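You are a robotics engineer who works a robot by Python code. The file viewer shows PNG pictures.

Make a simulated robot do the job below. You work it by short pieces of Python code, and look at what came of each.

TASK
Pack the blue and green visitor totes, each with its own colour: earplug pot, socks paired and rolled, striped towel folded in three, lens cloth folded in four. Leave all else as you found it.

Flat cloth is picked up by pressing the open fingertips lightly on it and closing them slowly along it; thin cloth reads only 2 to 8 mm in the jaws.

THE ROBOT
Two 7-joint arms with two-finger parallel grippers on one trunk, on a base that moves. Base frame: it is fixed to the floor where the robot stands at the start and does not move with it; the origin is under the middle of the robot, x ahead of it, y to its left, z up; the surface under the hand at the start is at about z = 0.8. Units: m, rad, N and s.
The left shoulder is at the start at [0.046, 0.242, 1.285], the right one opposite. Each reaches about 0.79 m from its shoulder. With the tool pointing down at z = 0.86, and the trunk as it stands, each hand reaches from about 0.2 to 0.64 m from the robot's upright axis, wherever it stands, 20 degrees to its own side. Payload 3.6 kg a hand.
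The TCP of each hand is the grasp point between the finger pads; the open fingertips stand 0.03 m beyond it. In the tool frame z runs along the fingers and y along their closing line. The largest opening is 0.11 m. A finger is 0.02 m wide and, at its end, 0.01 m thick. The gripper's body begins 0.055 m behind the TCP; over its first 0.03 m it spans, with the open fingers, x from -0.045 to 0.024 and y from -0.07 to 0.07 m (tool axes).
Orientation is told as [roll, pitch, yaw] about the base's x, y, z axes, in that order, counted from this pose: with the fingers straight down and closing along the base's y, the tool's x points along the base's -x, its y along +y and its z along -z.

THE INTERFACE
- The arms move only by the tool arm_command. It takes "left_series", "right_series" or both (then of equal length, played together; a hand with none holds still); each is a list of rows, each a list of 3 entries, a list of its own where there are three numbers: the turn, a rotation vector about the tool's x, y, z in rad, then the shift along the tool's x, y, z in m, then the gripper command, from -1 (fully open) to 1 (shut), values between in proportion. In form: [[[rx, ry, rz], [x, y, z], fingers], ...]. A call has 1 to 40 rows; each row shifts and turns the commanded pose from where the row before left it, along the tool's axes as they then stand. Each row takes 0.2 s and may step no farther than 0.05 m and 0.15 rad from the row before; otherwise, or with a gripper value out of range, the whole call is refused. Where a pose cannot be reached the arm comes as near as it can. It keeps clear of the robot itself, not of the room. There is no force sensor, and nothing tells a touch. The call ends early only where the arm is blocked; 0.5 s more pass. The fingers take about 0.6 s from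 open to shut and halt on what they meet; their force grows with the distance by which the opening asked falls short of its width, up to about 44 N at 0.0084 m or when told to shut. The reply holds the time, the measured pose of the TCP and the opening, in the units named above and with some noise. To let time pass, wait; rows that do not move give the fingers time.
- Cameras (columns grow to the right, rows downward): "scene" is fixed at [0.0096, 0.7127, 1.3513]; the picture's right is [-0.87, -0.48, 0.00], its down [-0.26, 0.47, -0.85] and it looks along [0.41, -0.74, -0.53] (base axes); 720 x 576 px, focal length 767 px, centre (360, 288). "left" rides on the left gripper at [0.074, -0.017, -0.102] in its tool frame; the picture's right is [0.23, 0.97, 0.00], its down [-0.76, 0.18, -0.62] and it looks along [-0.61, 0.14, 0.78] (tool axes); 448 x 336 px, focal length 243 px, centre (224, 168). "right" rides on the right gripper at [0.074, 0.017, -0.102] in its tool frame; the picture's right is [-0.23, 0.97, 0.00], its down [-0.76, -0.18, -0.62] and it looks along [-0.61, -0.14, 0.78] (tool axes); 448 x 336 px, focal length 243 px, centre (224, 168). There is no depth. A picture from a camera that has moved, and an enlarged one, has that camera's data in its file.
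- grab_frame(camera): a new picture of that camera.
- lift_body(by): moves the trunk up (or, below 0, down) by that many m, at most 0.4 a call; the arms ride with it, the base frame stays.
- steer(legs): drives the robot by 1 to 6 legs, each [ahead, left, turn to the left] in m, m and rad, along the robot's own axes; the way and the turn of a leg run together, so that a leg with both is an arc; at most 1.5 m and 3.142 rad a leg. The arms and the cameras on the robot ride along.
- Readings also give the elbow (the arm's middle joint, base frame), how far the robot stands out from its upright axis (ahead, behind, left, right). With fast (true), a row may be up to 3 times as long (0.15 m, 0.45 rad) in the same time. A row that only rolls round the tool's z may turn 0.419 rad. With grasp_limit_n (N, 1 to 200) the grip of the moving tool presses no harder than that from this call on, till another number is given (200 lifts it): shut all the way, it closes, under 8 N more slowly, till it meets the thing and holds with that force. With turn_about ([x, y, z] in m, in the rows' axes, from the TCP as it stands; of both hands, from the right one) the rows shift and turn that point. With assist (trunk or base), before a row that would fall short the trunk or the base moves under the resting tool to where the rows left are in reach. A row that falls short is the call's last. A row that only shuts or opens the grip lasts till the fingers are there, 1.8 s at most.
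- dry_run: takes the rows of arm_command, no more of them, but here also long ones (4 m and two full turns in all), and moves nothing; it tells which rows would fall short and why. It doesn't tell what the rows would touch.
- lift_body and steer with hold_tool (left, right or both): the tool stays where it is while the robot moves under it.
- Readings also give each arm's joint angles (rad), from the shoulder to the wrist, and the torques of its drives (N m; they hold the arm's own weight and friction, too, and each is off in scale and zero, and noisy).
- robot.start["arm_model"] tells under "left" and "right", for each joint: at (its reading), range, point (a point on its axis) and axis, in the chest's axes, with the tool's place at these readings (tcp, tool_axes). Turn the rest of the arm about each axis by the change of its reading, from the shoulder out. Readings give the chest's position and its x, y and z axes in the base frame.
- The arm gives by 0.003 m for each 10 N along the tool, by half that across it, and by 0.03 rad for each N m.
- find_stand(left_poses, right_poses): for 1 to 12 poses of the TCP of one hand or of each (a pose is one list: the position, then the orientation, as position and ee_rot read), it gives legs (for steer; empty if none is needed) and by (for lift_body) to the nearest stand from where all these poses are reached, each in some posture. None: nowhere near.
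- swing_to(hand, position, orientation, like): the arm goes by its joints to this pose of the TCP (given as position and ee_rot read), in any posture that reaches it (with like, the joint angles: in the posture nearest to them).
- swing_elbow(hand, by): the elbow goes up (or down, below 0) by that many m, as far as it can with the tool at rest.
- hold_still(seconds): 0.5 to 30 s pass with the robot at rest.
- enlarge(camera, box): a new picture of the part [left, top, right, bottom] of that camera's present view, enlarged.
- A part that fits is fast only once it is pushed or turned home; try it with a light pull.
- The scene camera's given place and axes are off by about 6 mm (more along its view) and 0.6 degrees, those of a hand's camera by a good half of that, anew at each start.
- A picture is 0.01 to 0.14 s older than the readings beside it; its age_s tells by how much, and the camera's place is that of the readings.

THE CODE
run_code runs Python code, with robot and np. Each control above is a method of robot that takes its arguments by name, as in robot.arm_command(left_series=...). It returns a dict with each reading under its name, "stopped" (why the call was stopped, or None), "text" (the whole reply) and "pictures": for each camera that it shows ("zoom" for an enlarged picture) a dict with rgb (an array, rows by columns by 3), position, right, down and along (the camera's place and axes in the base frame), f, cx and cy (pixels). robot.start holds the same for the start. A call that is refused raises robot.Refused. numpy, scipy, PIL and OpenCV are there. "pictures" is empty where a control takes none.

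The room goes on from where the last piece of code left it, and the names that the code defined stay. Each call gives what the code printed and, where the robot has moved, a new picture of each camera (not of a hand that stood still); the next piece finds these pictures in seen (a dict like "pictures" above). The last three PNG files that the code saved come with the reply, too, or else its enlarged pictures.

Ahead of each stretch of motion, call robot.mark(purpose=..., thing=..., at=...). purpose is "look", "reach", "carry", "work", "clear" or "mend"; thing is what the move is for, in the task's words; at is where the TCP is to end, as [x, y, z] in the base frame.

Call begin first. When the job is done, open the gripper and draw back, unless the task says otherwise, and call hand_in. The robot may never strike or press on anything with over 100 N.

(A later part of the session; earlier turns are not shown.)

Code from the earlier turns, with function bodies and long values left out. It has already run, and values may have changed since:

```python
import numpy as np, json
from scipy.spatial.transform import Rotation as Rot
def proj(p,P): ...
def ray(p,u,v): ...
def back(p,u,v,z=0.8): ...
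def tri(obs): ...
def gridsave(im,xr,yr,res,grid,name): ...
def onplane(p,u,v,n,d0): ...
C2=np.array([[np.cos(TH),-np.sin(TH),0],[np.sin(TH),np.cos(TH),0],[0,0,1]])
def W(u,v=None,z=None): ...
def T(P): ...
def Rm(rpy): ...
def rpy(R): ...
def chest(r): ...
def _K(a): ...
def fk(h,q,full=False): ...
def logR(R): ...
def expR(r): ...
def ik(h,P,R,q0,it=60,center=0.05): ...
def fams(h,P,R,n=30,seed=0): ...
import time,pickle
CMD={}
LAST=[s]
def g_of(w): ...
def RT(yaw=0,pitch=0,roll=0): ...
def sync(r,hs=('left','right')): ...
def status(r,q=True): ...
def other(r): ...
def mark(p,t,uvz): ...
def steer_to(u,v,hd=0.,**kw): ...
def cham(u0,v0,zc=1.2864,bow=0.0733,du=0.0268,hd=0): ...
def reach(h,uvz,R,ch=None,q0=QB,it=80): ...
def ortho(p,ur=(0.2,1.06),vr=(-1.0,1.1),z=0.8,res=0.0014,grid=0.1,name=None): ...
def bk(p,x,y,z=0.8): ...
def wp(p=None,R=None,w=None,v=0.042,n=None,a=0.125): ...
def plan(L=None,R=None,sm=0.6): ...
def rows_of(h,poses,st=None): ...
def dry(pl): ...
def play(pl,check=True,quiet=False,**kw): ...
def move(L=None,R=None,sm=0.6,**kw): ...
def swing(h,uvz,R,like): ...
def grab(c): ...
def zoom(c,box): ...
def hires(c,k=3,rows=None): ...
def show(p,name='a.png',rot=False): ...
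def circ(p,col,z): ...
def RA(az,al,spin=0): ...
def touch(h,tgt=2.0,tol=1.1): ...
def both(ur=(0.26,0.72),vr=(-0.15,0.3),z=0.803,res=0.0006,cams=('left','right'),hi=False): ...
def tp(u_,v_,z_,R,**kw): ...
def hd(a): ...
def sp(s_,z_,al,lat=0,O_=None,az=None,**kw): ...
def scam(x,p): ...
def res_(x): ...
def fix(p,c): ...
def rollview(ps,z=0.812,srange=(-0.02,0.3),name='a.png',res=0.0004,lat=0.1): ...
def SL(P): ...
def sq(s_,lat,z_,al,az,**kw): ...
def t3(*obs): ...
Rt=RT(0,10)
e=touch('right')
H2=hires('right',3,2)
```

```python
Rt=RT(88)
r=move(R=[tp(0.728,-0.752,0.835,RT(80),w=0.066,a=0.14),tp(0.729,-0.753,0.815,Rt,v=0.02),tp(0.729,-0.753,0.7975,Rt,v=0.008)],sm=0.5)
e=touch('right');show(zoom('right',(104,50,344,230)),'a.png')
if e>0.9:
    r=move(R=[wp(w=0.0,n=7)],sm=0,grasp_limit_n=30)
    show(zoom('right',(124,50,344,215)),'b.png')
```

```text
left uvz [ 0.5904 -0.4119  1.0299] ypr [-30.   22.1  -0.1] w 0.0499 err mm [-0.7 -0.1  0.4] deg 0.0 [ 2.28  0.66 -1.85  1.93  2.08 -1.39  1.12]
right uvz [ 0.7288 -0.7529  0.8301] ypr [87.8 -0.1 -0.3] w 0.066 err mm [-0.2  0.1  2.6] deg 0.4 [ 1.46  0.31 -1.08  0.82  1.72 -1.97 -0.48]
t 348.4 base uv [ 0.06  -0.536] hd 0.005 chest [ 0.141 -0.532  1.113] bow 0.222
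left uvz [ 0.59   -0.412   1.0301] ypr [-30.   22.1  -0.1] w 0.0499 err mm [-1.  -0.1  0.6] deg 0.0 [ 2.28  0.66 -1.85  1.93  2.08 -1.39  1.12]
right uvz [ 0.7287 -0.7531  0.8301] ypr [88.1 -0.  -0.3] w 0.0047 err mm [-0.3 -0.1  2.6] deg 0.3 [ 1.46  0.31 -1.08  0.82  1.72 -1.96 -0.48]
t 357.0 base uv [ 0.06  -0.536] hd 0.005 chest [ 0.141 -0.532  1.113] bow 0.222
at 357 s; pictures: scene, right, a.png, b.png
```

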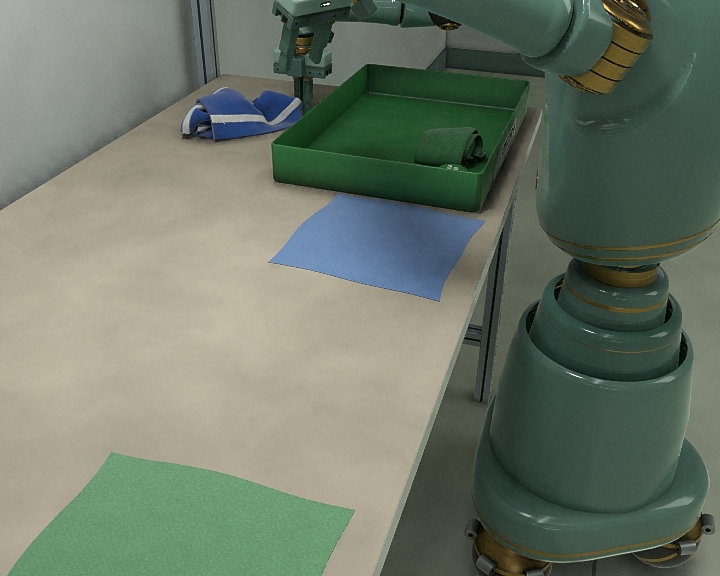

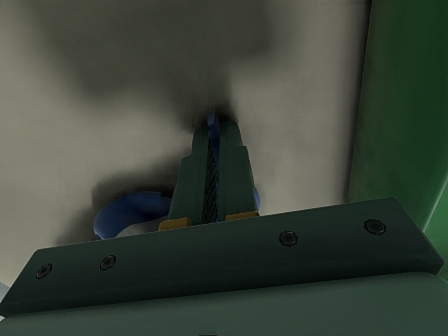

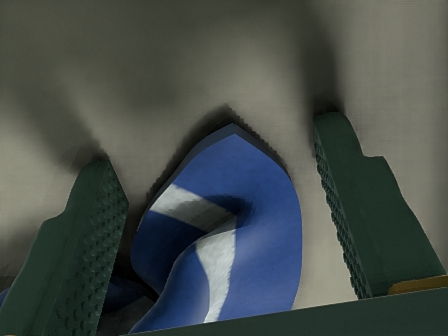

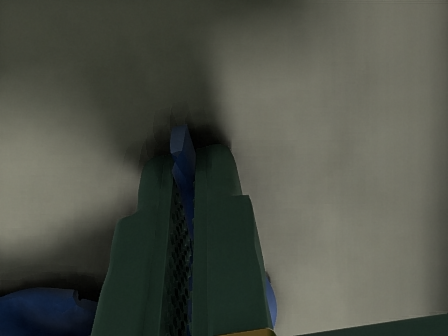

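```python
mark('work','blue striped towel',(0.74,-0.68,1.33))
r=move(R=[tp(0.732,-0.748,0.84,RT(80),v=0.015),tp(0.745,-0.72,0.96,RT(45,15),v=0.03),tp(0.76,-0.68,1.14,RT(10,50),v=0.03)],
       L=[None,wp((0.56,-0.38,1.0),RT(-40,35)),wp((0.54,-0.36,0.97),RT(-50,50),w=0.09)],sm=0.9)
show(grab('scene'),'a.png')
r=other(robot.lift_body(by=0.17))
HL=hires('left',2,2);show(HL,'b.png');show(zoom('scene',(120,0,360,192)),'c.png')
```

```text
left uvz [ 0.5386 -0.3609  0.9713] ypr [-50.2  49.9   0.3] w 0.09 err mm [-1.4 -0.9  1.3] deg 0.2 [ 1.92  1.23 -1.78  2.35  1.44 -0.75  0.6 ]
right uvz [ 0.7359 -0.6845  1.1591] ypr [10.2 50.1  0.1] w 0.0044 err mm [-1.4 -0.5 -0.2] deg 0.3 [ 1.8   0.52 -1.    1.56  1.51 -1.81  1.27]
t 361.8 base uv [ 0.06  -0.536] hd 0.005 chest [ 0.142 -0.532  1.113] bow 0.222
left uvz [ 0.5394 -0.3607  1.1398] ypr [-50.1  50.    0.1] w 0.09 err mm [0. 0. 0.] deg 0.0 [ 1.33  1.11 -1.26  2.14  1.57 -0.93  0.43]
right uvz [ 0.7363 -0.6843  1.3281] ypr [10.  50.3  0. ] w 0.0044 err mm [0. 0. 0.] deg 0.0 [ 1.62  0.38 -0.93  1.29  1.38 -1.71  1.06]
t 364.8 base uv [ 0.06  -0.536] hd 0.005 chest [ 0.089 -0.532  1.283] bow 0.076
at 365 s; pictures: scene, right, left, a.png, b.png, c.png
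```

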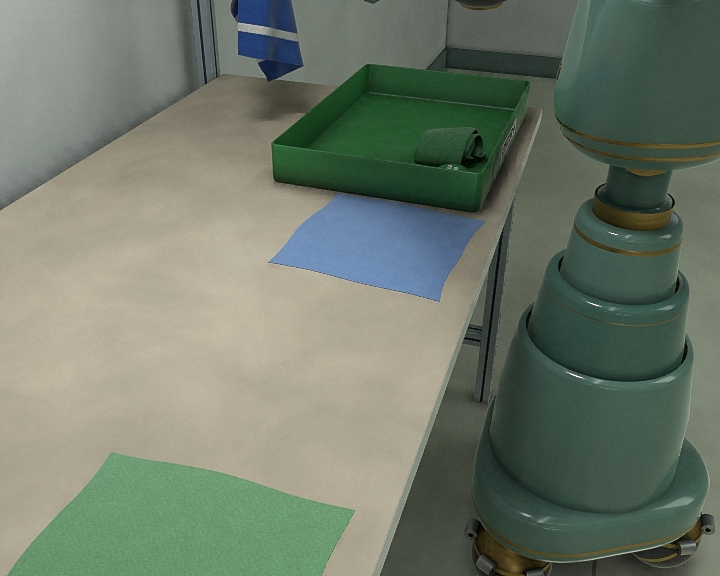

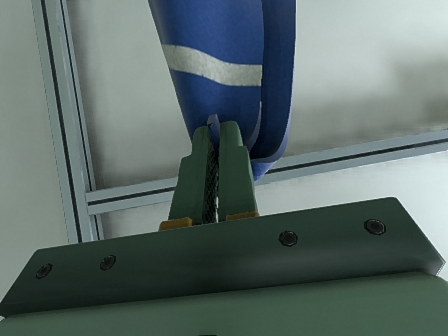

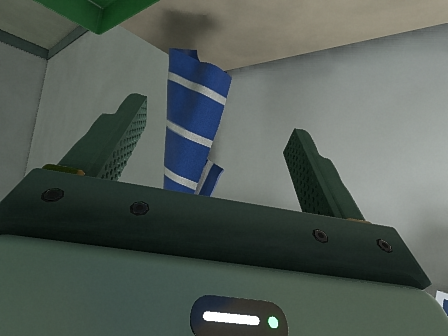

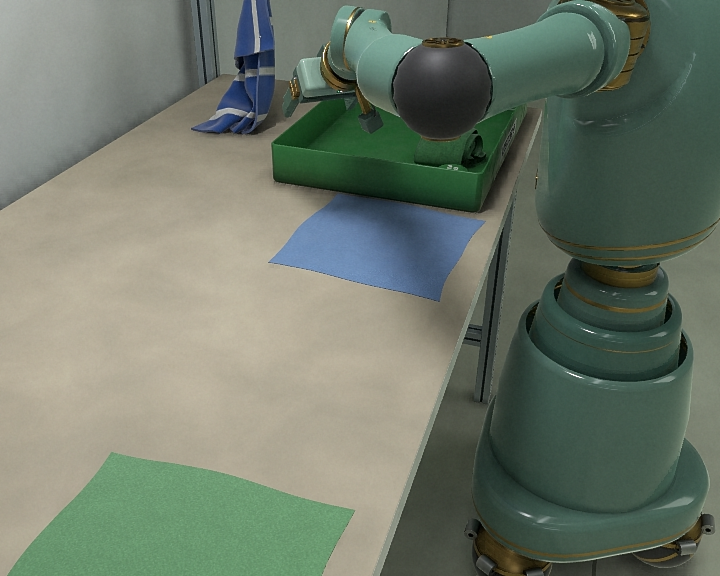

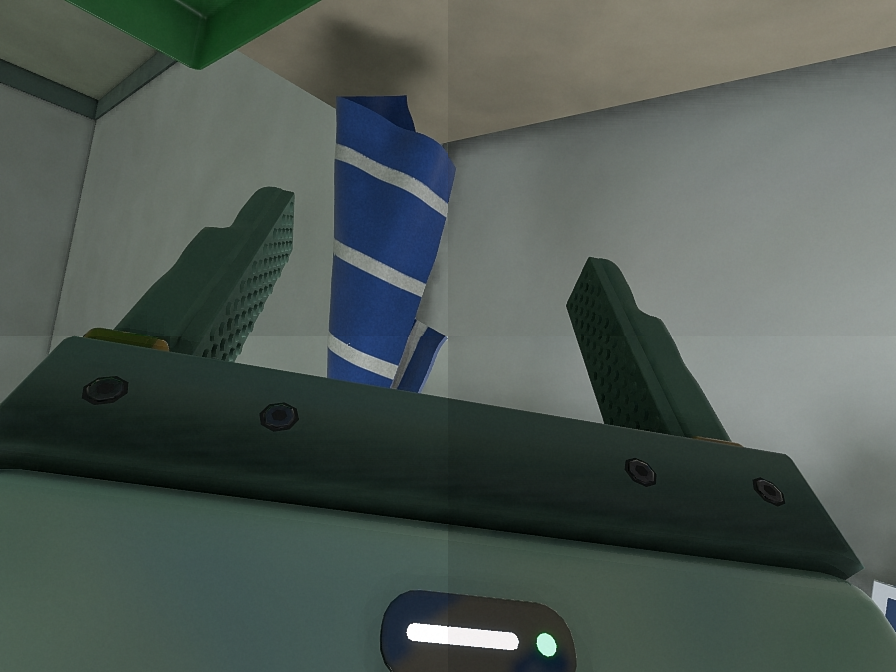

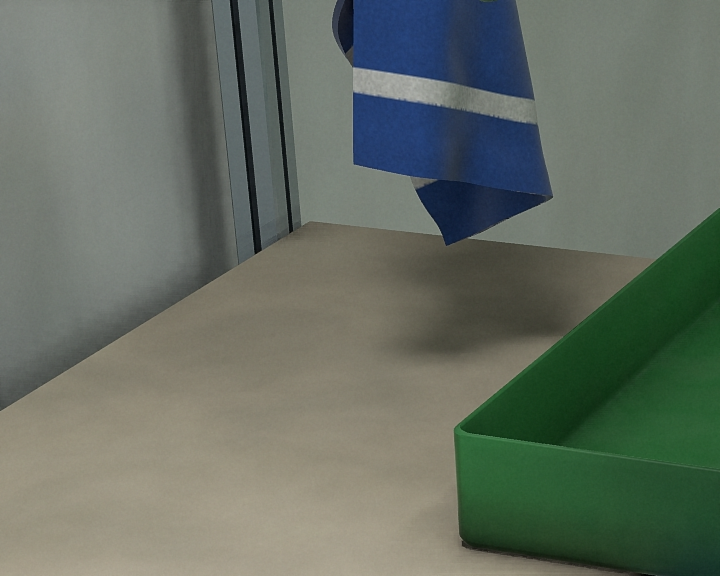

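```python
mark('carry','blue striped towel',(0.70,-0.10,1.33))
r=steer_to(0.03,0.04)
HL=hires('left',3,2);show(HL,'b.png');ZS=zoom('scene',(0,0,320,256));show(ZS,'c.png')
```

```text
left uvz [0.5131 0.2209 1.141 ] ypr [-50.6  50.    0.2] w 0.09 err mm [0. 0. 0.] deg 0.0 [ 1.33  1.11 -1.26  2.14  1.57 -0.93  0.43]
right uvz [ 0.707  -0.1048  1.3291] ypr [ 9.4 50.3  0.1] w 0.0044 err mm [0. 0. 0.] deg 0.0 [ 1.63  0.39 -0.93  1.29  1.38 -1.71  1.06]
t 370.0 base uv [0.035 0.052] hd -0.007 chest [0.062 0.053 1.283] bow 0.075
at 371 s; pictures: scene, right, left, b.png, c.png
```

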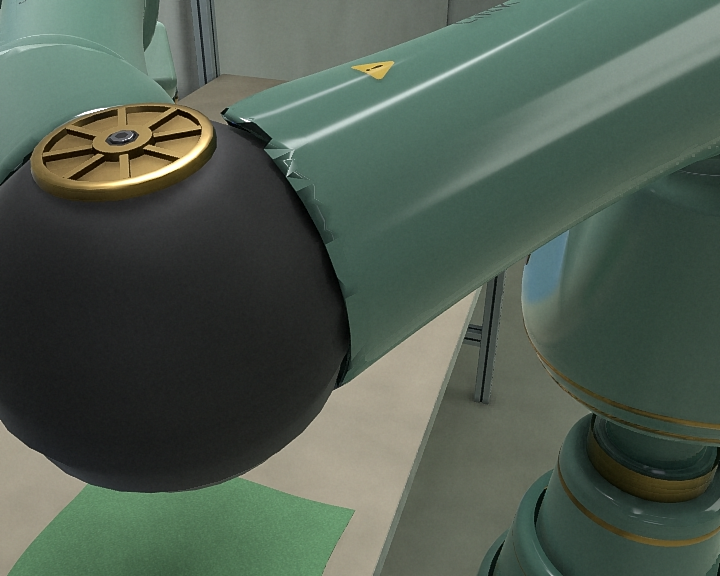

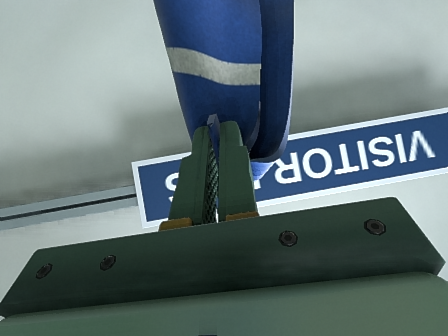

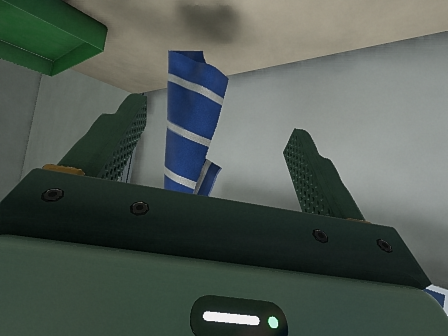

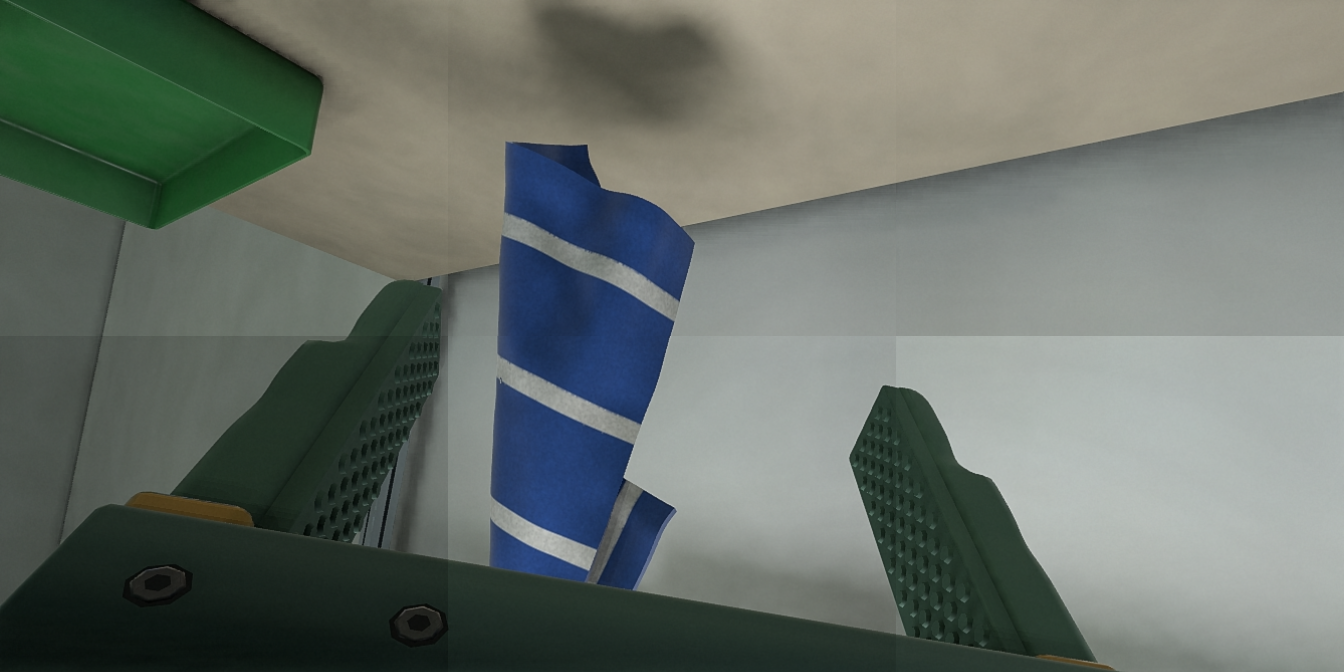

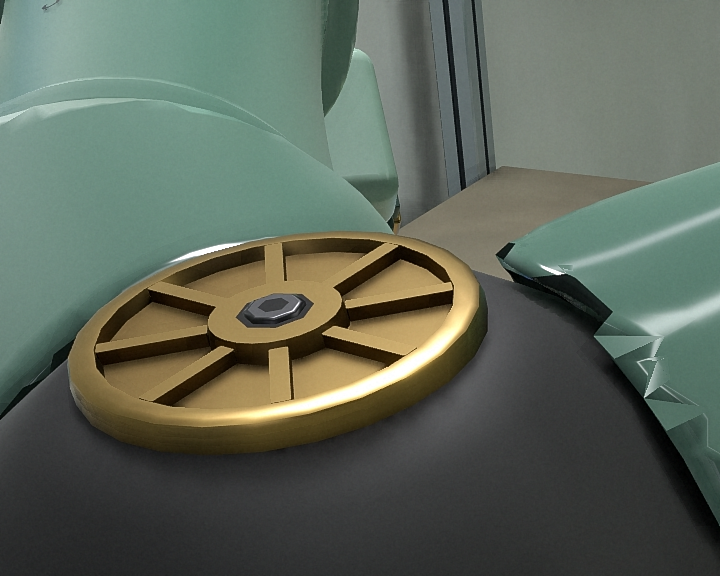

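```python
def tip(h):
    P,Q=CMD[h];return T(P+0.03*Q[:,2])
V1=(HL,tip('right').copy(),9.4)
print(tip('right'))
mark('work','blue striped towel',(0.60,-0.07,1.32))
r=move(R=[tp(0.60,-0.05,1.30,RT(90,50),v=0.02,a=0.1)],sm=1.2)
r=robot.hold_still(seconds=1.0)
HL=hires('left',3,2);show(HL,'b.png');HR=hires('right',2,2);show(HR,'c.png')
```

```text
[ 0.7297 -0.1009  1.3099]
left uvz [0.513 0.221 1.141] ypr [-50.6  50.1   0.2] w 0.09 err mm [-0.1  0.1  0. ] deg 0.1 [ 1.33  1.11 -1.26  2.14  1.57 -0.93  0.43]
right uvz [ 0.6001 -0.0725  1.3195] ypr [90.2 50.  -0.4] w 0.0047 err mm [0.1 0.4 0.2] deg 0.3 [ 1.56  0.4  -0.7   1.08  2.51 -2.11 -0.09]
t 374.8 base uv [0.035 0.052] hd -0.007 chest [0.061 0.054 1.283] bow 0.075
at 377 s; pictures: scene, right, b.png, c.png
```

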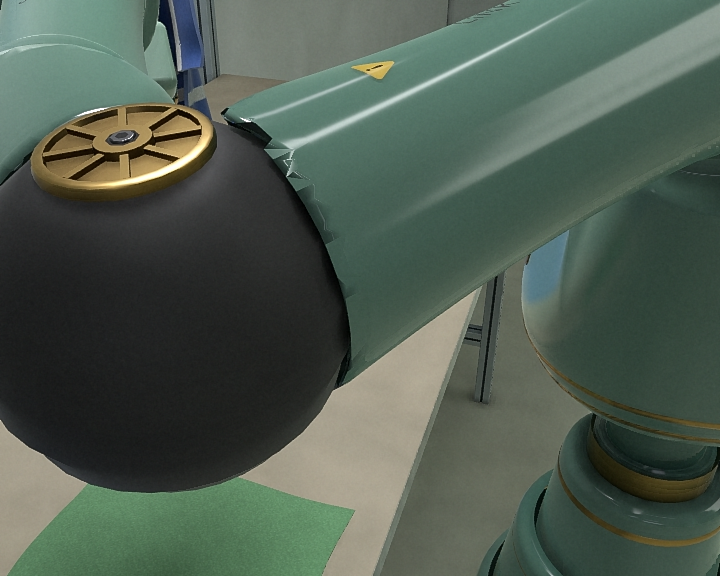

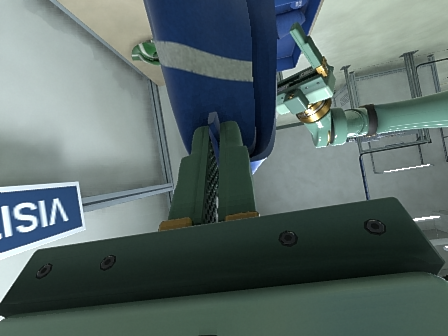

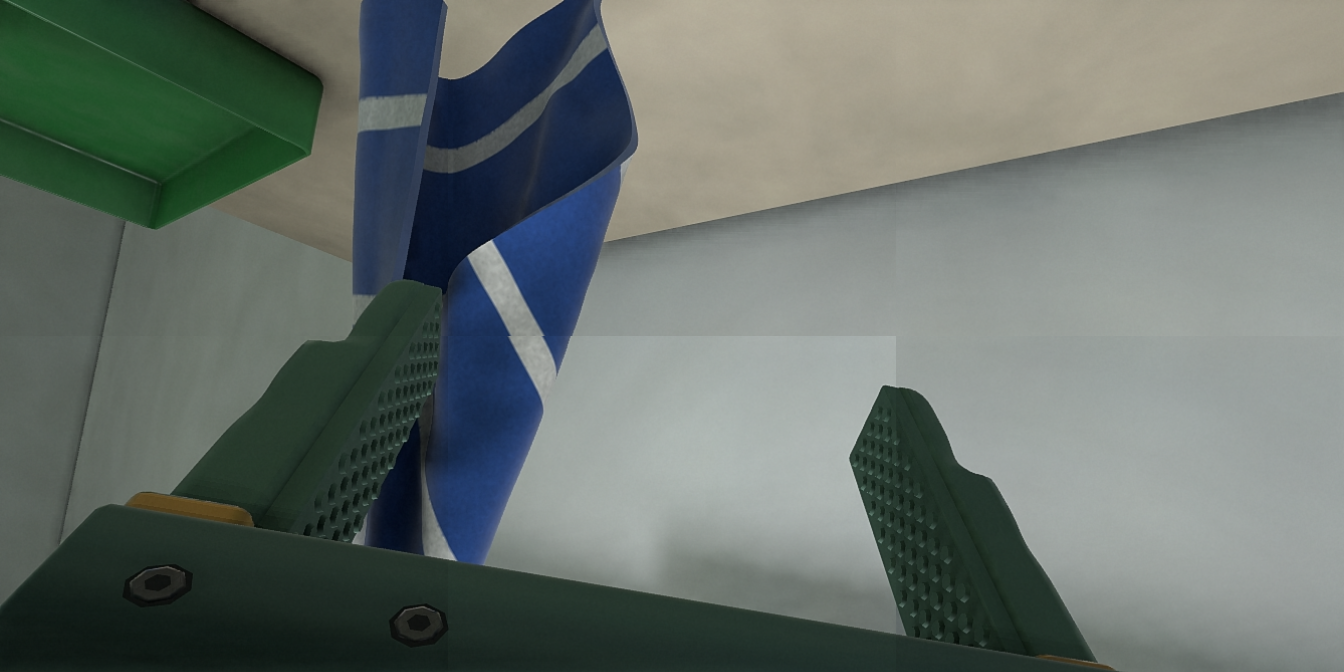

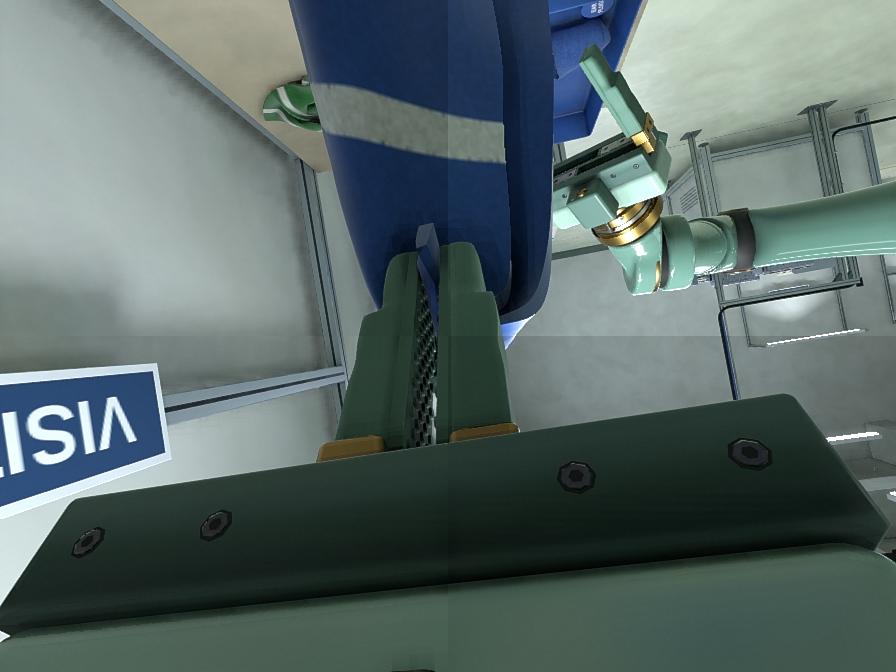

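```python
p1,t1,y1=V1;t2=tip('right');d=ray(p1,677,510);Rz=Rot.from_euler('z',np.radians(90-y1)).as_matrix()
for L_ in np.arange(0.36,0.52,0.02):
    X=T(p1['position']+L_*d);rel=X-t1;X2=t2+Rz@rel
    print(round(L_,2),rel.round(3),round(np.linalg.norm(rel),3),X2.round(3),proj(HL,W(X2))[0].round())
print(T(HL['position']))
show(zoom('left',(100,60,220,200)),'a.png');show(zoom('scene',(140,0,260,130)),'b.png')
```

```text
0.36 [-0.041  0.17  -0.169] 0.243 [ 0.426 -0.063  1.131] [-90. 337.]
0.38 [-0.026  0.157 -0.169] 0.232 [ 0.441 -0.05   1.131] [-25. 348.]
0.4 [-0.011  0.143 -0.17 ] 0.222 [ 0.457 -0.038  1.13 ] [ 38. 358.]
0.42 [ 0.004  0.13  -0.17 ] 0.214 [ 0.472 -0.025  1.13 ] [ 99. 367.]
0.44 [ 0.019  0.117 -0.171] 0.208 [ 0.488 -0.013  1.129] [159. 377.]
0.46 [ 0.034  0.103 -0.172] 0.203 [0.503 0.    1.128] [218. 386.]
0.48 [ 0.048  0.09  -0.172] 0.2 [0.519 0.013 1.128] [276. 396.]
0.5 [ 0.063  0.077 -0.173] 0.199 [0.535 0.025 1.127] [332. 405.]
0.52 [ 0.078  0.063 -0.173] 0.201 [0.55  0.038 1.127] [387. 413.]
[0.4203 0.309  1.1523]
at 378 s; pictures: a.png, b.png
```

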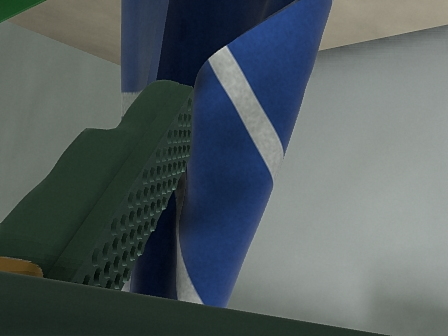

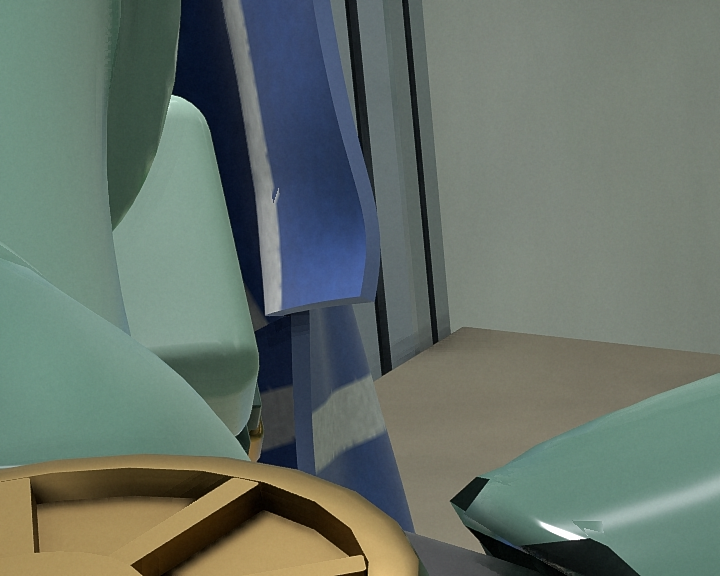

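```python
def moved(p,ta,tb,dyaw):
    "camera as it would stand had it moved with the hanging cloth"
    R=Rot.from_euler('z',np.radians(dyaw)).as_matrix();q=dict(p);q['position']=W(tb)+R@(p['position']-W(ta))
    for k in('right','down','along'):q[k]=R@p[k]
    return q
p1m=moved(p1,t1,t2,90-y1)
for k in range(3):
    zs=zoom('scene',(140,0,260,130));show(zs,f'{"abc"[k]}.png');time.sleep(0.3)
print('A',t3((p1m,677,510),(zs,374,298)))
print('stripe outer at long edge',t3((p1m,643,490),(zs,283,311)),'inner',t3((p1m,624,479),(zs,266,314)))
X=t3((p1m,677,510),(zs,374,298))[0];print(np.linalg.norm(X-t2),proj(HL,W(X))[0])
```

```text
A (array([0.5235, 0.0171, 1.1252]), [[1.7, -3.3], [-2.2, -11.7]])
stripe outer at long edge (array([0.5526, 0.0074, 1.116 ]), [[1.0, -2.1], [-1.5, -7.4]]) inner (array([ 0.5631, -0.0027,  1.111 ]), [[0.8, -1.5], [-1.1, -5.5]])
0.20226146444639426 [294.1054 391.891 ]
at 378 s; pictures: a.png, b.png, c.png
```

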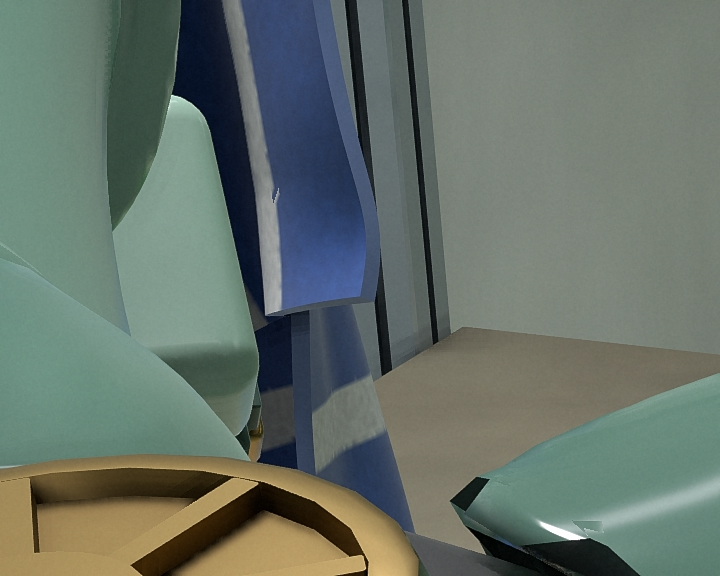

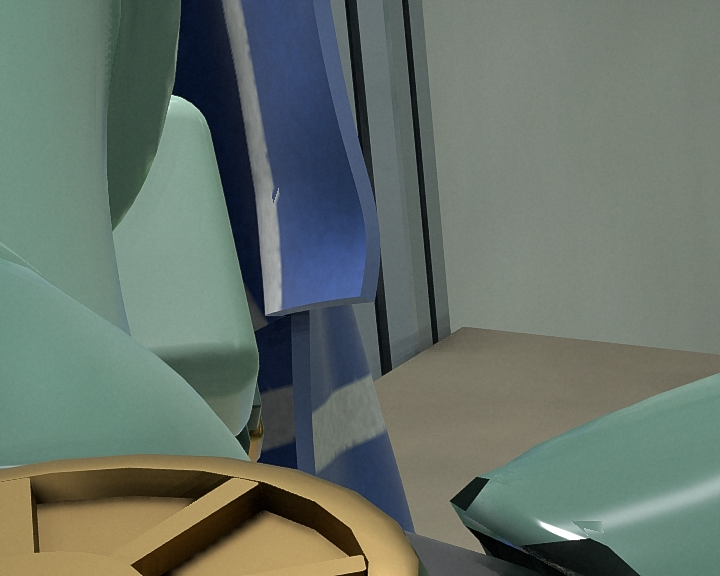

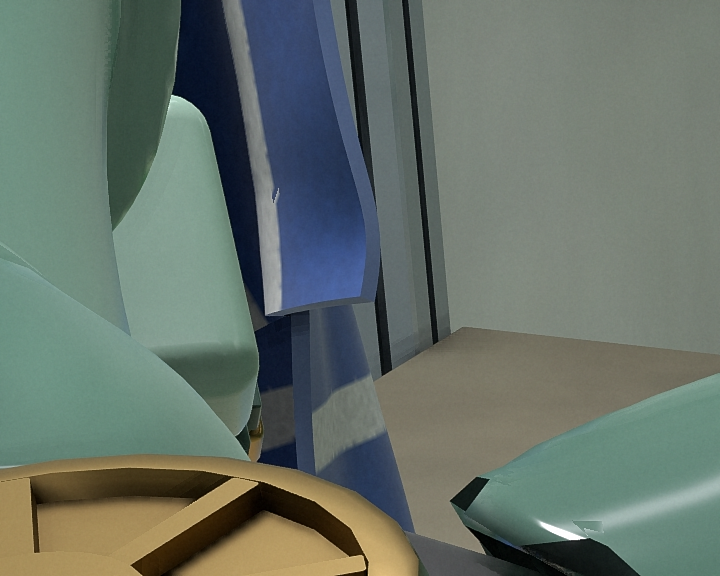

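```python
Rz=Rot.from_euler('z',np.radians(-40)).as_matrix()
A=t2+Rz@(X-t2);print(A)
RLg=RT(-59,70)
b=T(RLg[:,2]);up=-T(RLg[:,0]);print(b,up)
pre=A-0.06*b+0.018*up
mark('reach','blue striped towel corner',pre-0.03*b)
r=move(L=[tp(*pre,RLg,w=0.07,v=0.012)],R=[tp(*t2,RT(50,50),a=0.07)],sm=1.2)
HL=hires('left',3,2);show(HL,'b.png');zs=zoom('scene',(80,0,260,144));show(zs,'c.png')
print(proj(HL,W(A))[0])
```

```text
[0.5845 0.0506 1.1252]
[ 0.484  -0.8055 -0.342 ] [ 0.1762 -0.2932  0.9397]
left uvz [0.5444 0.118  1.1727] ypr [-59.3  69.8   0.4] w 0.0699 err mm [ 0.2  0.2 -0.2] deg 0.3 [ 1.22  0.85 -1.19  2.    1.38 -0.6   0.28]
right uvz [ 0.5848 -0.0676  1.3194] ypr [50.  49.9  0.1] w 0.0044 err mm [-0.4 -0.   0.1] deg 0.1 [ 1.48  0.6  -0.78  1.69  1.91 -1.69  0.61]
t 380.9 base uv [0.035 0.052] hd -0.007 chest [0.061 0.054 1.283] bow 0.075
[683.0091 204.1682]
at 382 s; pictures: scene, right, left, b.png, c.png
```

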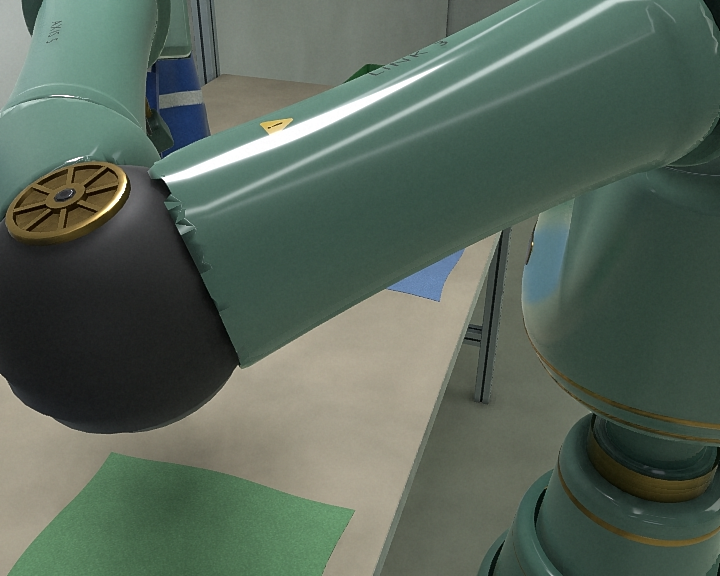

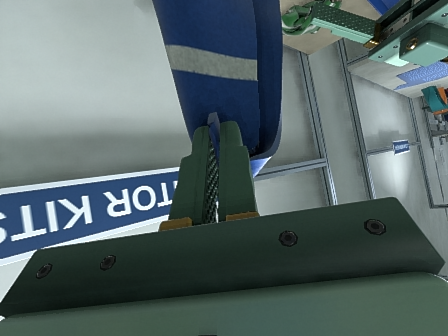

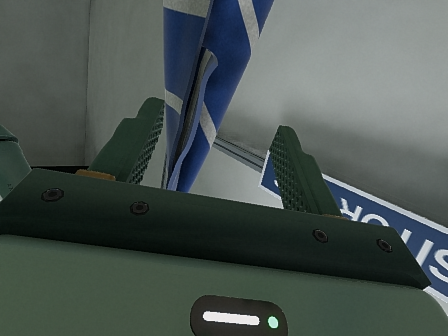

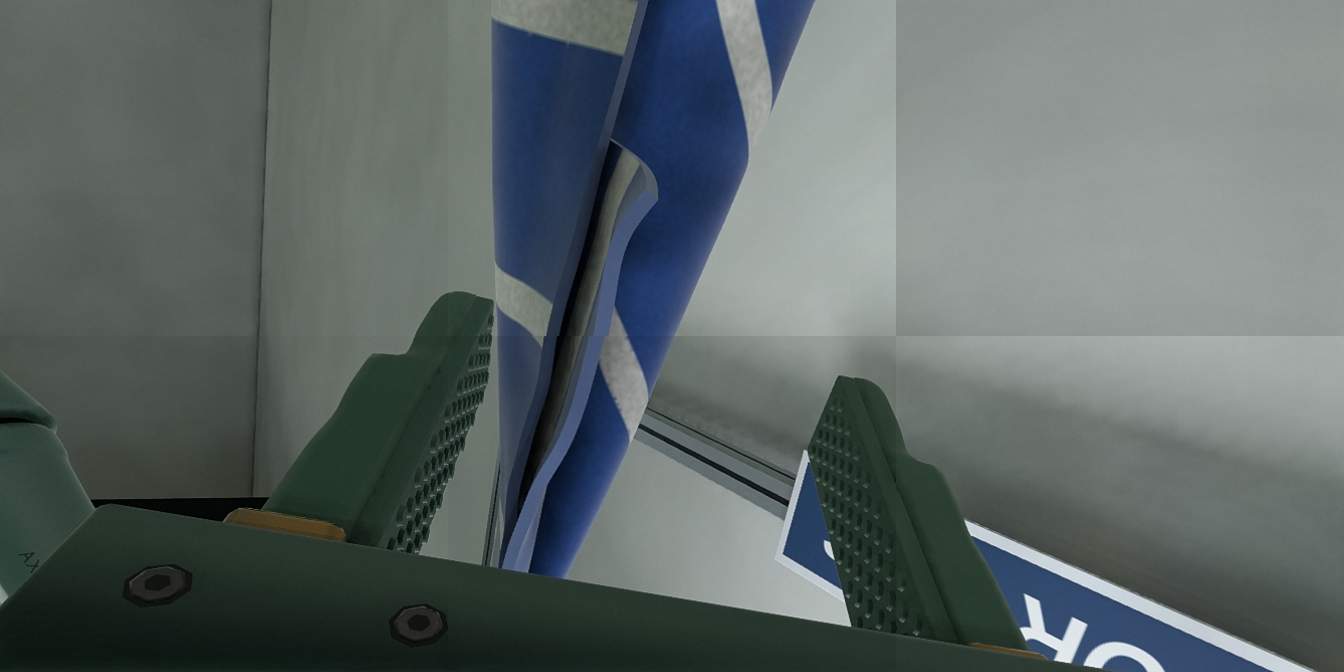

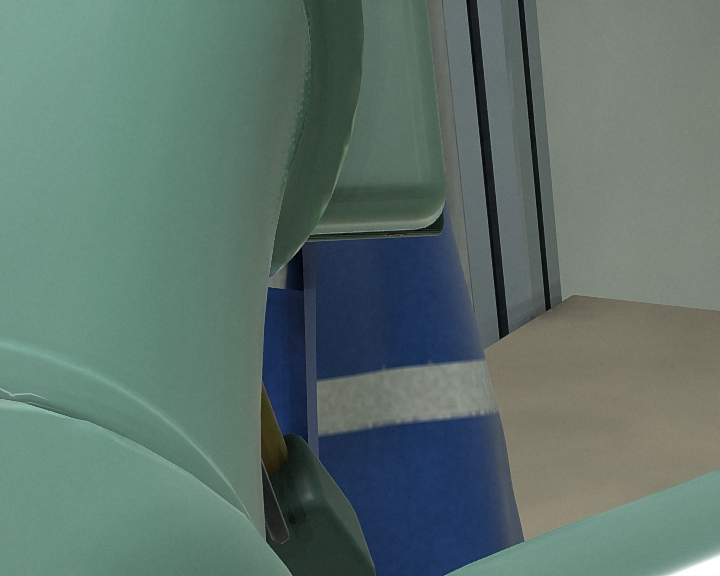

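```python
p1m=moved(p1,t1,t2,50-y1)
A,e=t3((p1m,677,510),(HL,654,196));print('A',A,e)
P,Q=CMD['left']
def intool(X,h='left'):
    P,Q=CMD[h];return (Q.T@(W(X)-P)).round(3)
print('A tool',intool(A))
for n,a_,b_ in(('stripeA',(624,479),(616,143)),('e2a',(597,549),(553,302)),('e2b',(590,571),(545,341)),('e3',(633,445),(623,56))):
    X_,e=t3((p1m,*a_),(HL,*b_));print(n,X_,intool(X_),e)
```

```text
A [0.5756 0.0501 1.1266] [[0.5, -1.9], [-1.2, 5.5]]
A tool [ 0.018 -0.008  0.086]
stripeA [0.5846 0.0115 1.112 ] [ 0.019 -0.02   0.126] [[0.5, -1.8], [-1.0, 4.8]]
e2a [0.5775 0.0025 1.1605] [-0.028 -0.031  0.113] [[0.3, -2.4], [-0.9, 5.4]]
e2b [0.578  0.0003 1.1743] [-0.042 -0.031  0.111] [[0.3, -4.3], [-1.5, 8.9]]
e3 [0.5808 0.0137 1.0898] [ 0.041 -0.022  0.13 ] [[0.2, -0.5], [-0.4, 1.6]]
at 382 s; pictures: none, as the robot has not moved
```

```python
def rel(h,d,**kw):
    P,Q=CMD[h];return wp(T(P+Q@np.array(d,float)),**kw)
r=move(L=[rel('left',(0.001,-0.015,0.04),w=0.045,v=0.02),rel('left',(0.001,-0.016,0.078),v=0.012)],sm=0.6)
show(zoom('left',(124,40,324,190)),'a.png');show(zoom('right',(240,0,400,120)),'b.png')
```

```text
left uvz [0.568  0.0467 1.1453] ypr [-59.1  69.8   0.1] w 0.045 err mm [-0.  -0.3  0. ] deg 0.2 [ 1.18  0.6  -1.21  1.84  1.18 -0.63  0.38]
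right uvz [ 0.5849 -0.0676  1.3193] ypr [50.1 49.9  0.2] w 0.0044 err mm [-0.3 -0.   0. ] deg 0.3 [ 1.48  0.6  -0.78  1.69  1.91 -1.69  0.61]
t 383.7 base uv [0.035 0.052] hd -0.007 chest [0.061 0.053 1.283] bow 0.075
at 384 s; pictures: scene, left, a.png, b.png
```

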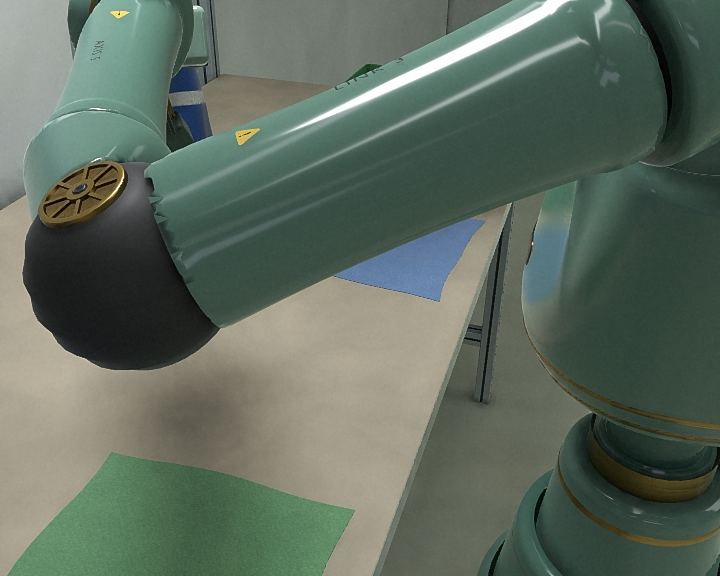

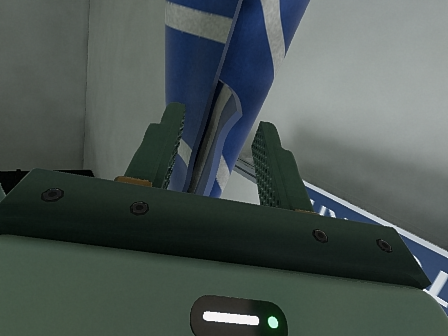

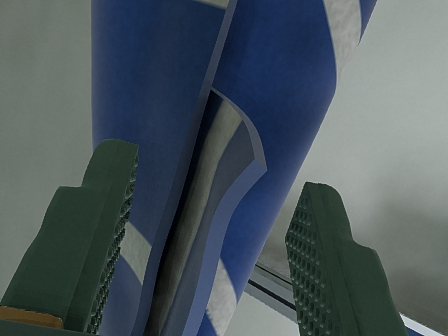

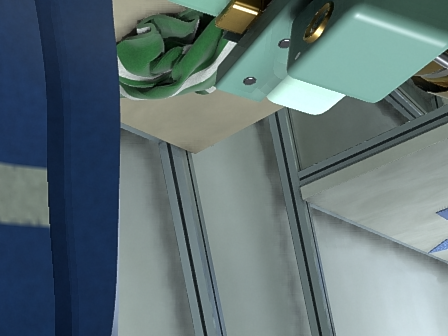

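```python
z=zoom('left',(124,40,324,190))
X_,e=t3((HL,656,198),(z,267,169));a_=intool(X_);print(a_,e)
X_,e=t3((HL,553,302),(z,151,250));print('other edge',intool(X_),e)
if a_[2]<0.016:
    r=move(L=[rel('left',(0,0.002,0),w=0.0,n=4),wp(n=1)],sm=0,grasp_limit_n=30)
    show(zoom('left',(124,40,324,190)),'a.png')
```

```text
[0.014 0.009 0.021] [[-1.4, 0.7], [1.4, -0.7]]
other edge [-0.028 -0.015  0.037] [[-2.0, 0.2], [2.0, -0.2]]
at 384 s; pictures: 652_zoom.png
```

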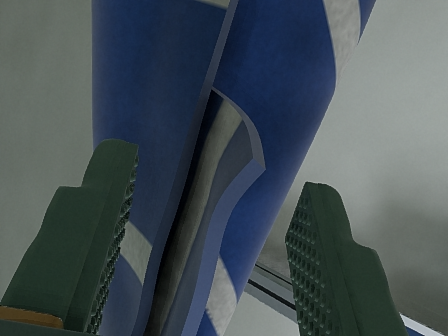

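```python
for obs in ([(p1m,677,510),(HL,656,198),(z,267,169)],[(p1m,677,510),(z,267,169)],[(p1m,675,509),(HL,653,196),(z,262,168)]):
    X_,e=t3(*obs);print(intool(X_),e)
for obs in ([(p1m,624,479),(HL,618,146),(z,222,96)],[(HL,618,146),(z,222,96)],[(p1m,643,490),(HL,640,161),(z,243,117)],[(HL,640,161),(z,243,117)]):
    X_,e=t3(*obs);print('stripe',intool(X_),e)
for obs in ([(p1m,597,549),(HL,553,302),(z,151,250)],[(p1m,633,445),(HL,623,56),(z,226,8)],[(HL,623,56),(z,226,8)]):
    X_,e=t3(*obs);print('other',intool(X_),e)
```

```text
[0.018 0.008 0.008] [[-0.1, -3.2], [-4.3, -0.1], [3.9, 9.6]]
[0.018 0.006 0.007] [[0.1, -3.1], [-1.1, 9.3]]
[0.018 0.007 0.009] [[-0.1, -2.9], [-4.9, 0.4], [4.6, 8.2]]
stripe [ 0.018 -0.004  0.049] [[0.4, -2.5], [-1.6, 0.5], [0.7, 6.0]]
stripe [ 0.016 -0.003  0.06 ] [[0.1, -0.1], [-0.1, 0.1]]
stripe [0.018 0.003 0.036] [[0.4, -3.6], [-4.0, 1.9], [2.8, 7.7]]
stripe [0.015 0.003 0.049] [[-1.5, 0.8], [1.5, -0.8]]
other [-0.029 -0.015  0.035] [[-0.1, -3.3], [-2.4, 3.4], [1.7, 3.6]]
other [ 0.041 -0.007  0.051] [[0.2, -1.1], [-3.6, -1.0], [3.3, 4.4]]
other [ 0.038 -0.007  0.073] [[-1.0, 0.8], [1.0, -0.8]]
at 384 s; pictures: none, as the robot has not moved
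```

```python
r=move(L=[rel('left',(0,0.002,0.007),v=0.007),wp(w=0.0,n=4),wp(n=1)],sm=0.2,grasp_limit_n=30)
show(zoom('left',(124,40,324,190)),'a.png')
```

```text
left uvz [0.5729 0.0426 1.1425] ypr [-58.4  69.7  -0.6] w 0.0031 err mm [-0.3  0.2 -0.4] deg 0.3 [ 1.19  0.58 -1.21  1.81  1.19 -0.62  0.36]
right uvz [ 0.5849 -0.0676  1.3193] ypr [50.1 49.9  0.2] w 0.0044 err mm [-0.3 -0.   0. ] deg 0.3 [ 1.48  0.6  -0.78  1.69  1.91 -1.69  0.61]
t 387.2 base uv [0.035 0.052] hd -0.007 chest [0.061 0.054 1.283] bow 0.075
at 387 s; pictures: scene, left, a.png
```

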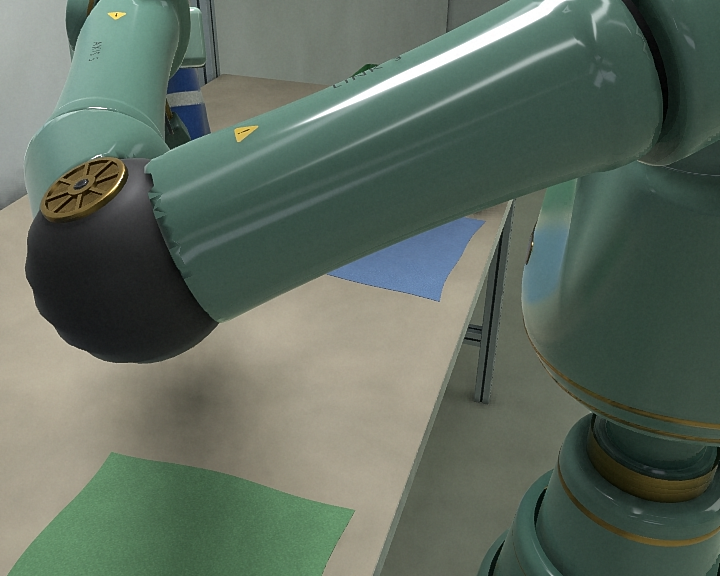

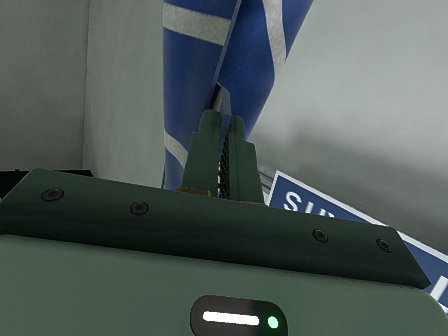

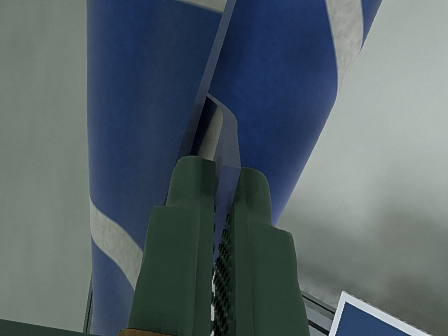

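```python
mark('work','blue striped towel',(0.56,0.14,1.28))
RLh=RA(0,42,-90);RRh=RA(0,42,90)
print(tip('left'),tip('right'))
pl=plan(L=[tp(0.58,0.075,1.17,RT(-62,55),v=0.02,a=0.1),tp(0.58,0.135,1.255,RLh,v=0.02,a=0.1)],R=[tp(0.59,-0.05,1.28,RA(35,42,65),a=0.1),tp(0.58,-0.055,1.255,RRh,a=0.1)],sm=1.0)
print(dry(pl));r=play(pl)
show(hires('left',2,2),'a.png');show(hires('right',2,2),'b.png')
```

```text
[0.5876 0.0182 1.1326] [ 0.6  -0.05  1.3 ]
every row is in reach
left uvz [0.5598 0.1352 1.2771] ypr [-90.   -0.1  41.9] w 0.0031 err mm [-0.2  0.2 -0.2] deg 0.2 [ 2.04  0.48 -1.59  1.85  1.79 -1.8   0.38]
right uvz [ 0.5602 -0.0546  1.2777] ypr [ 90.  -0. -42.] w 0.0044 err mm [0.3 0.4 0.4] deg 0.0 [ 1.68  0.48 -1.16  1.88  1.78 -2.22  0.42]
t 391.3 base uv [0.035 0.052] hd -0.007 chest [0.062 0.053 1.283] bow 0.076
at 392 s; pictures: scene, right, left, a.png, b.png
```

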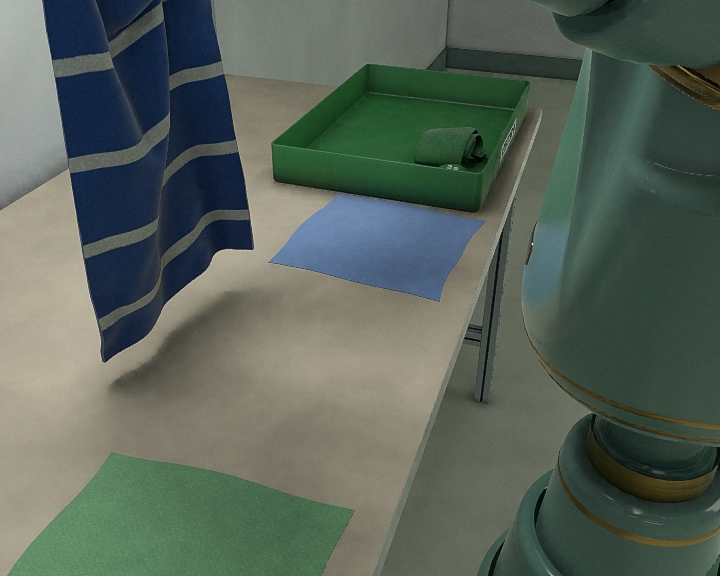

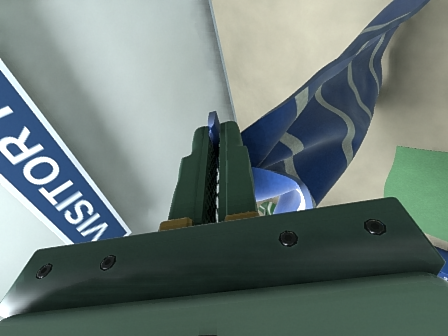

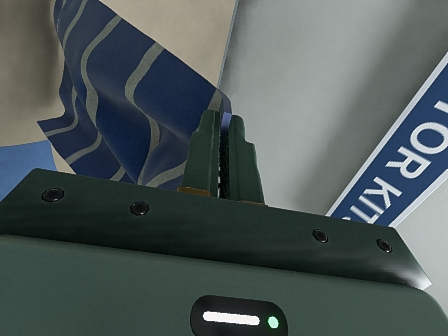

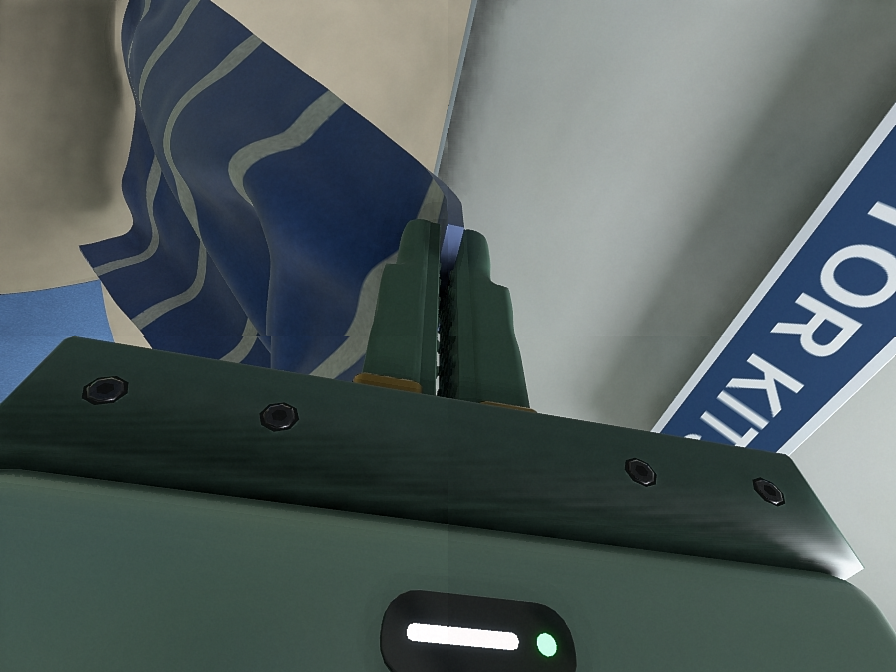

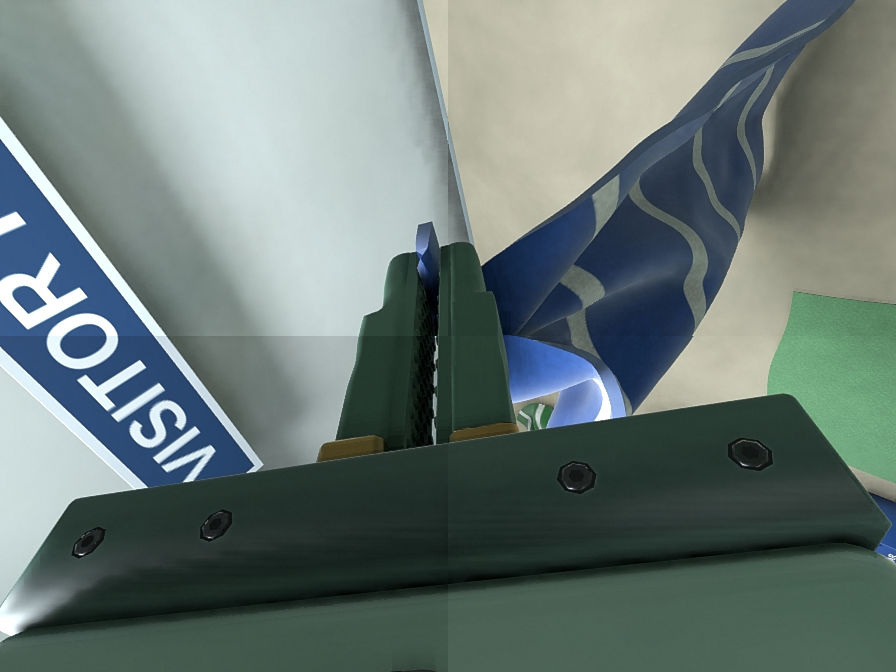

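```python
status(LAST[0])
ps=grab('scene');pl_=hires('left',2,2);pr_=hires('right',2,2)
show(pl_,'a.png');show(zoom('scene',(0,0,360,380)),'b.png')
print('bottom right corner',t3((ps,254,249),(pl_,79,246)))
print('stripe at right edge',t3((ps,249,215),(pl_,96,273)),t3((ps,238,147),(pl_,136,325)))
print('bottom left on plane u=.58',T(onplane(ps,104,363,C2[:,0],0.585)),T(onplane(ps,104,363,C2[:,0],0.60)))
for px in((101,325),(84,252),(70,166),(56,69)): print(T(onplane(ps,*px,C2[:,0],0.595)).round(3))
```

```text
left uvz [0.5598 0.1352 1.2771] ypr [-90.   -0.1  41.9] w 0.0031 err mm [-0.2  0.2 -0.2] deg 0.2 [ 2.04  0.48 -1.59  1.85  1.79 -1.8   0.38]
right uvz [ 0.5602 -0.0546  1.2777] ypr [ 90.  -0. -42.] w 0.0044 err mm [0.3 0.4 0.4] deg 0.0 [ 1.68  0.48 -1.16  1.88  1.78 -2.22  0.42]
t 391.3 base uv [0.035 0.052] hd -0.007 chest [0.062 0.053 1.283] bow 0.076
bottom right corner (array([ 0.533 , -0.0746,  0.8643]), [[-2.3, 0.8], [-2.6, 2.4]])
stripe at right edge (array([ 0.5346, -0.0733,  0.9131]), [[-1.8, 0.6], [-2.0, 2.0]]) (array([ 0.5384, -0.0658,  1.0041]), [[-2.5, 0.9], [-2.9, 3.2]])
bottom left on plane u=.58 [0.585  0.1769 0.8572] [0.6    0.1592 0.8405]
[0.595 0.157 0.889]
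[0.595 0.159 0.977]
[0.595 0.152 1.063]
[0.595 0.144 1.15 ]
at 395 s; pictures: a.png, b.png
```

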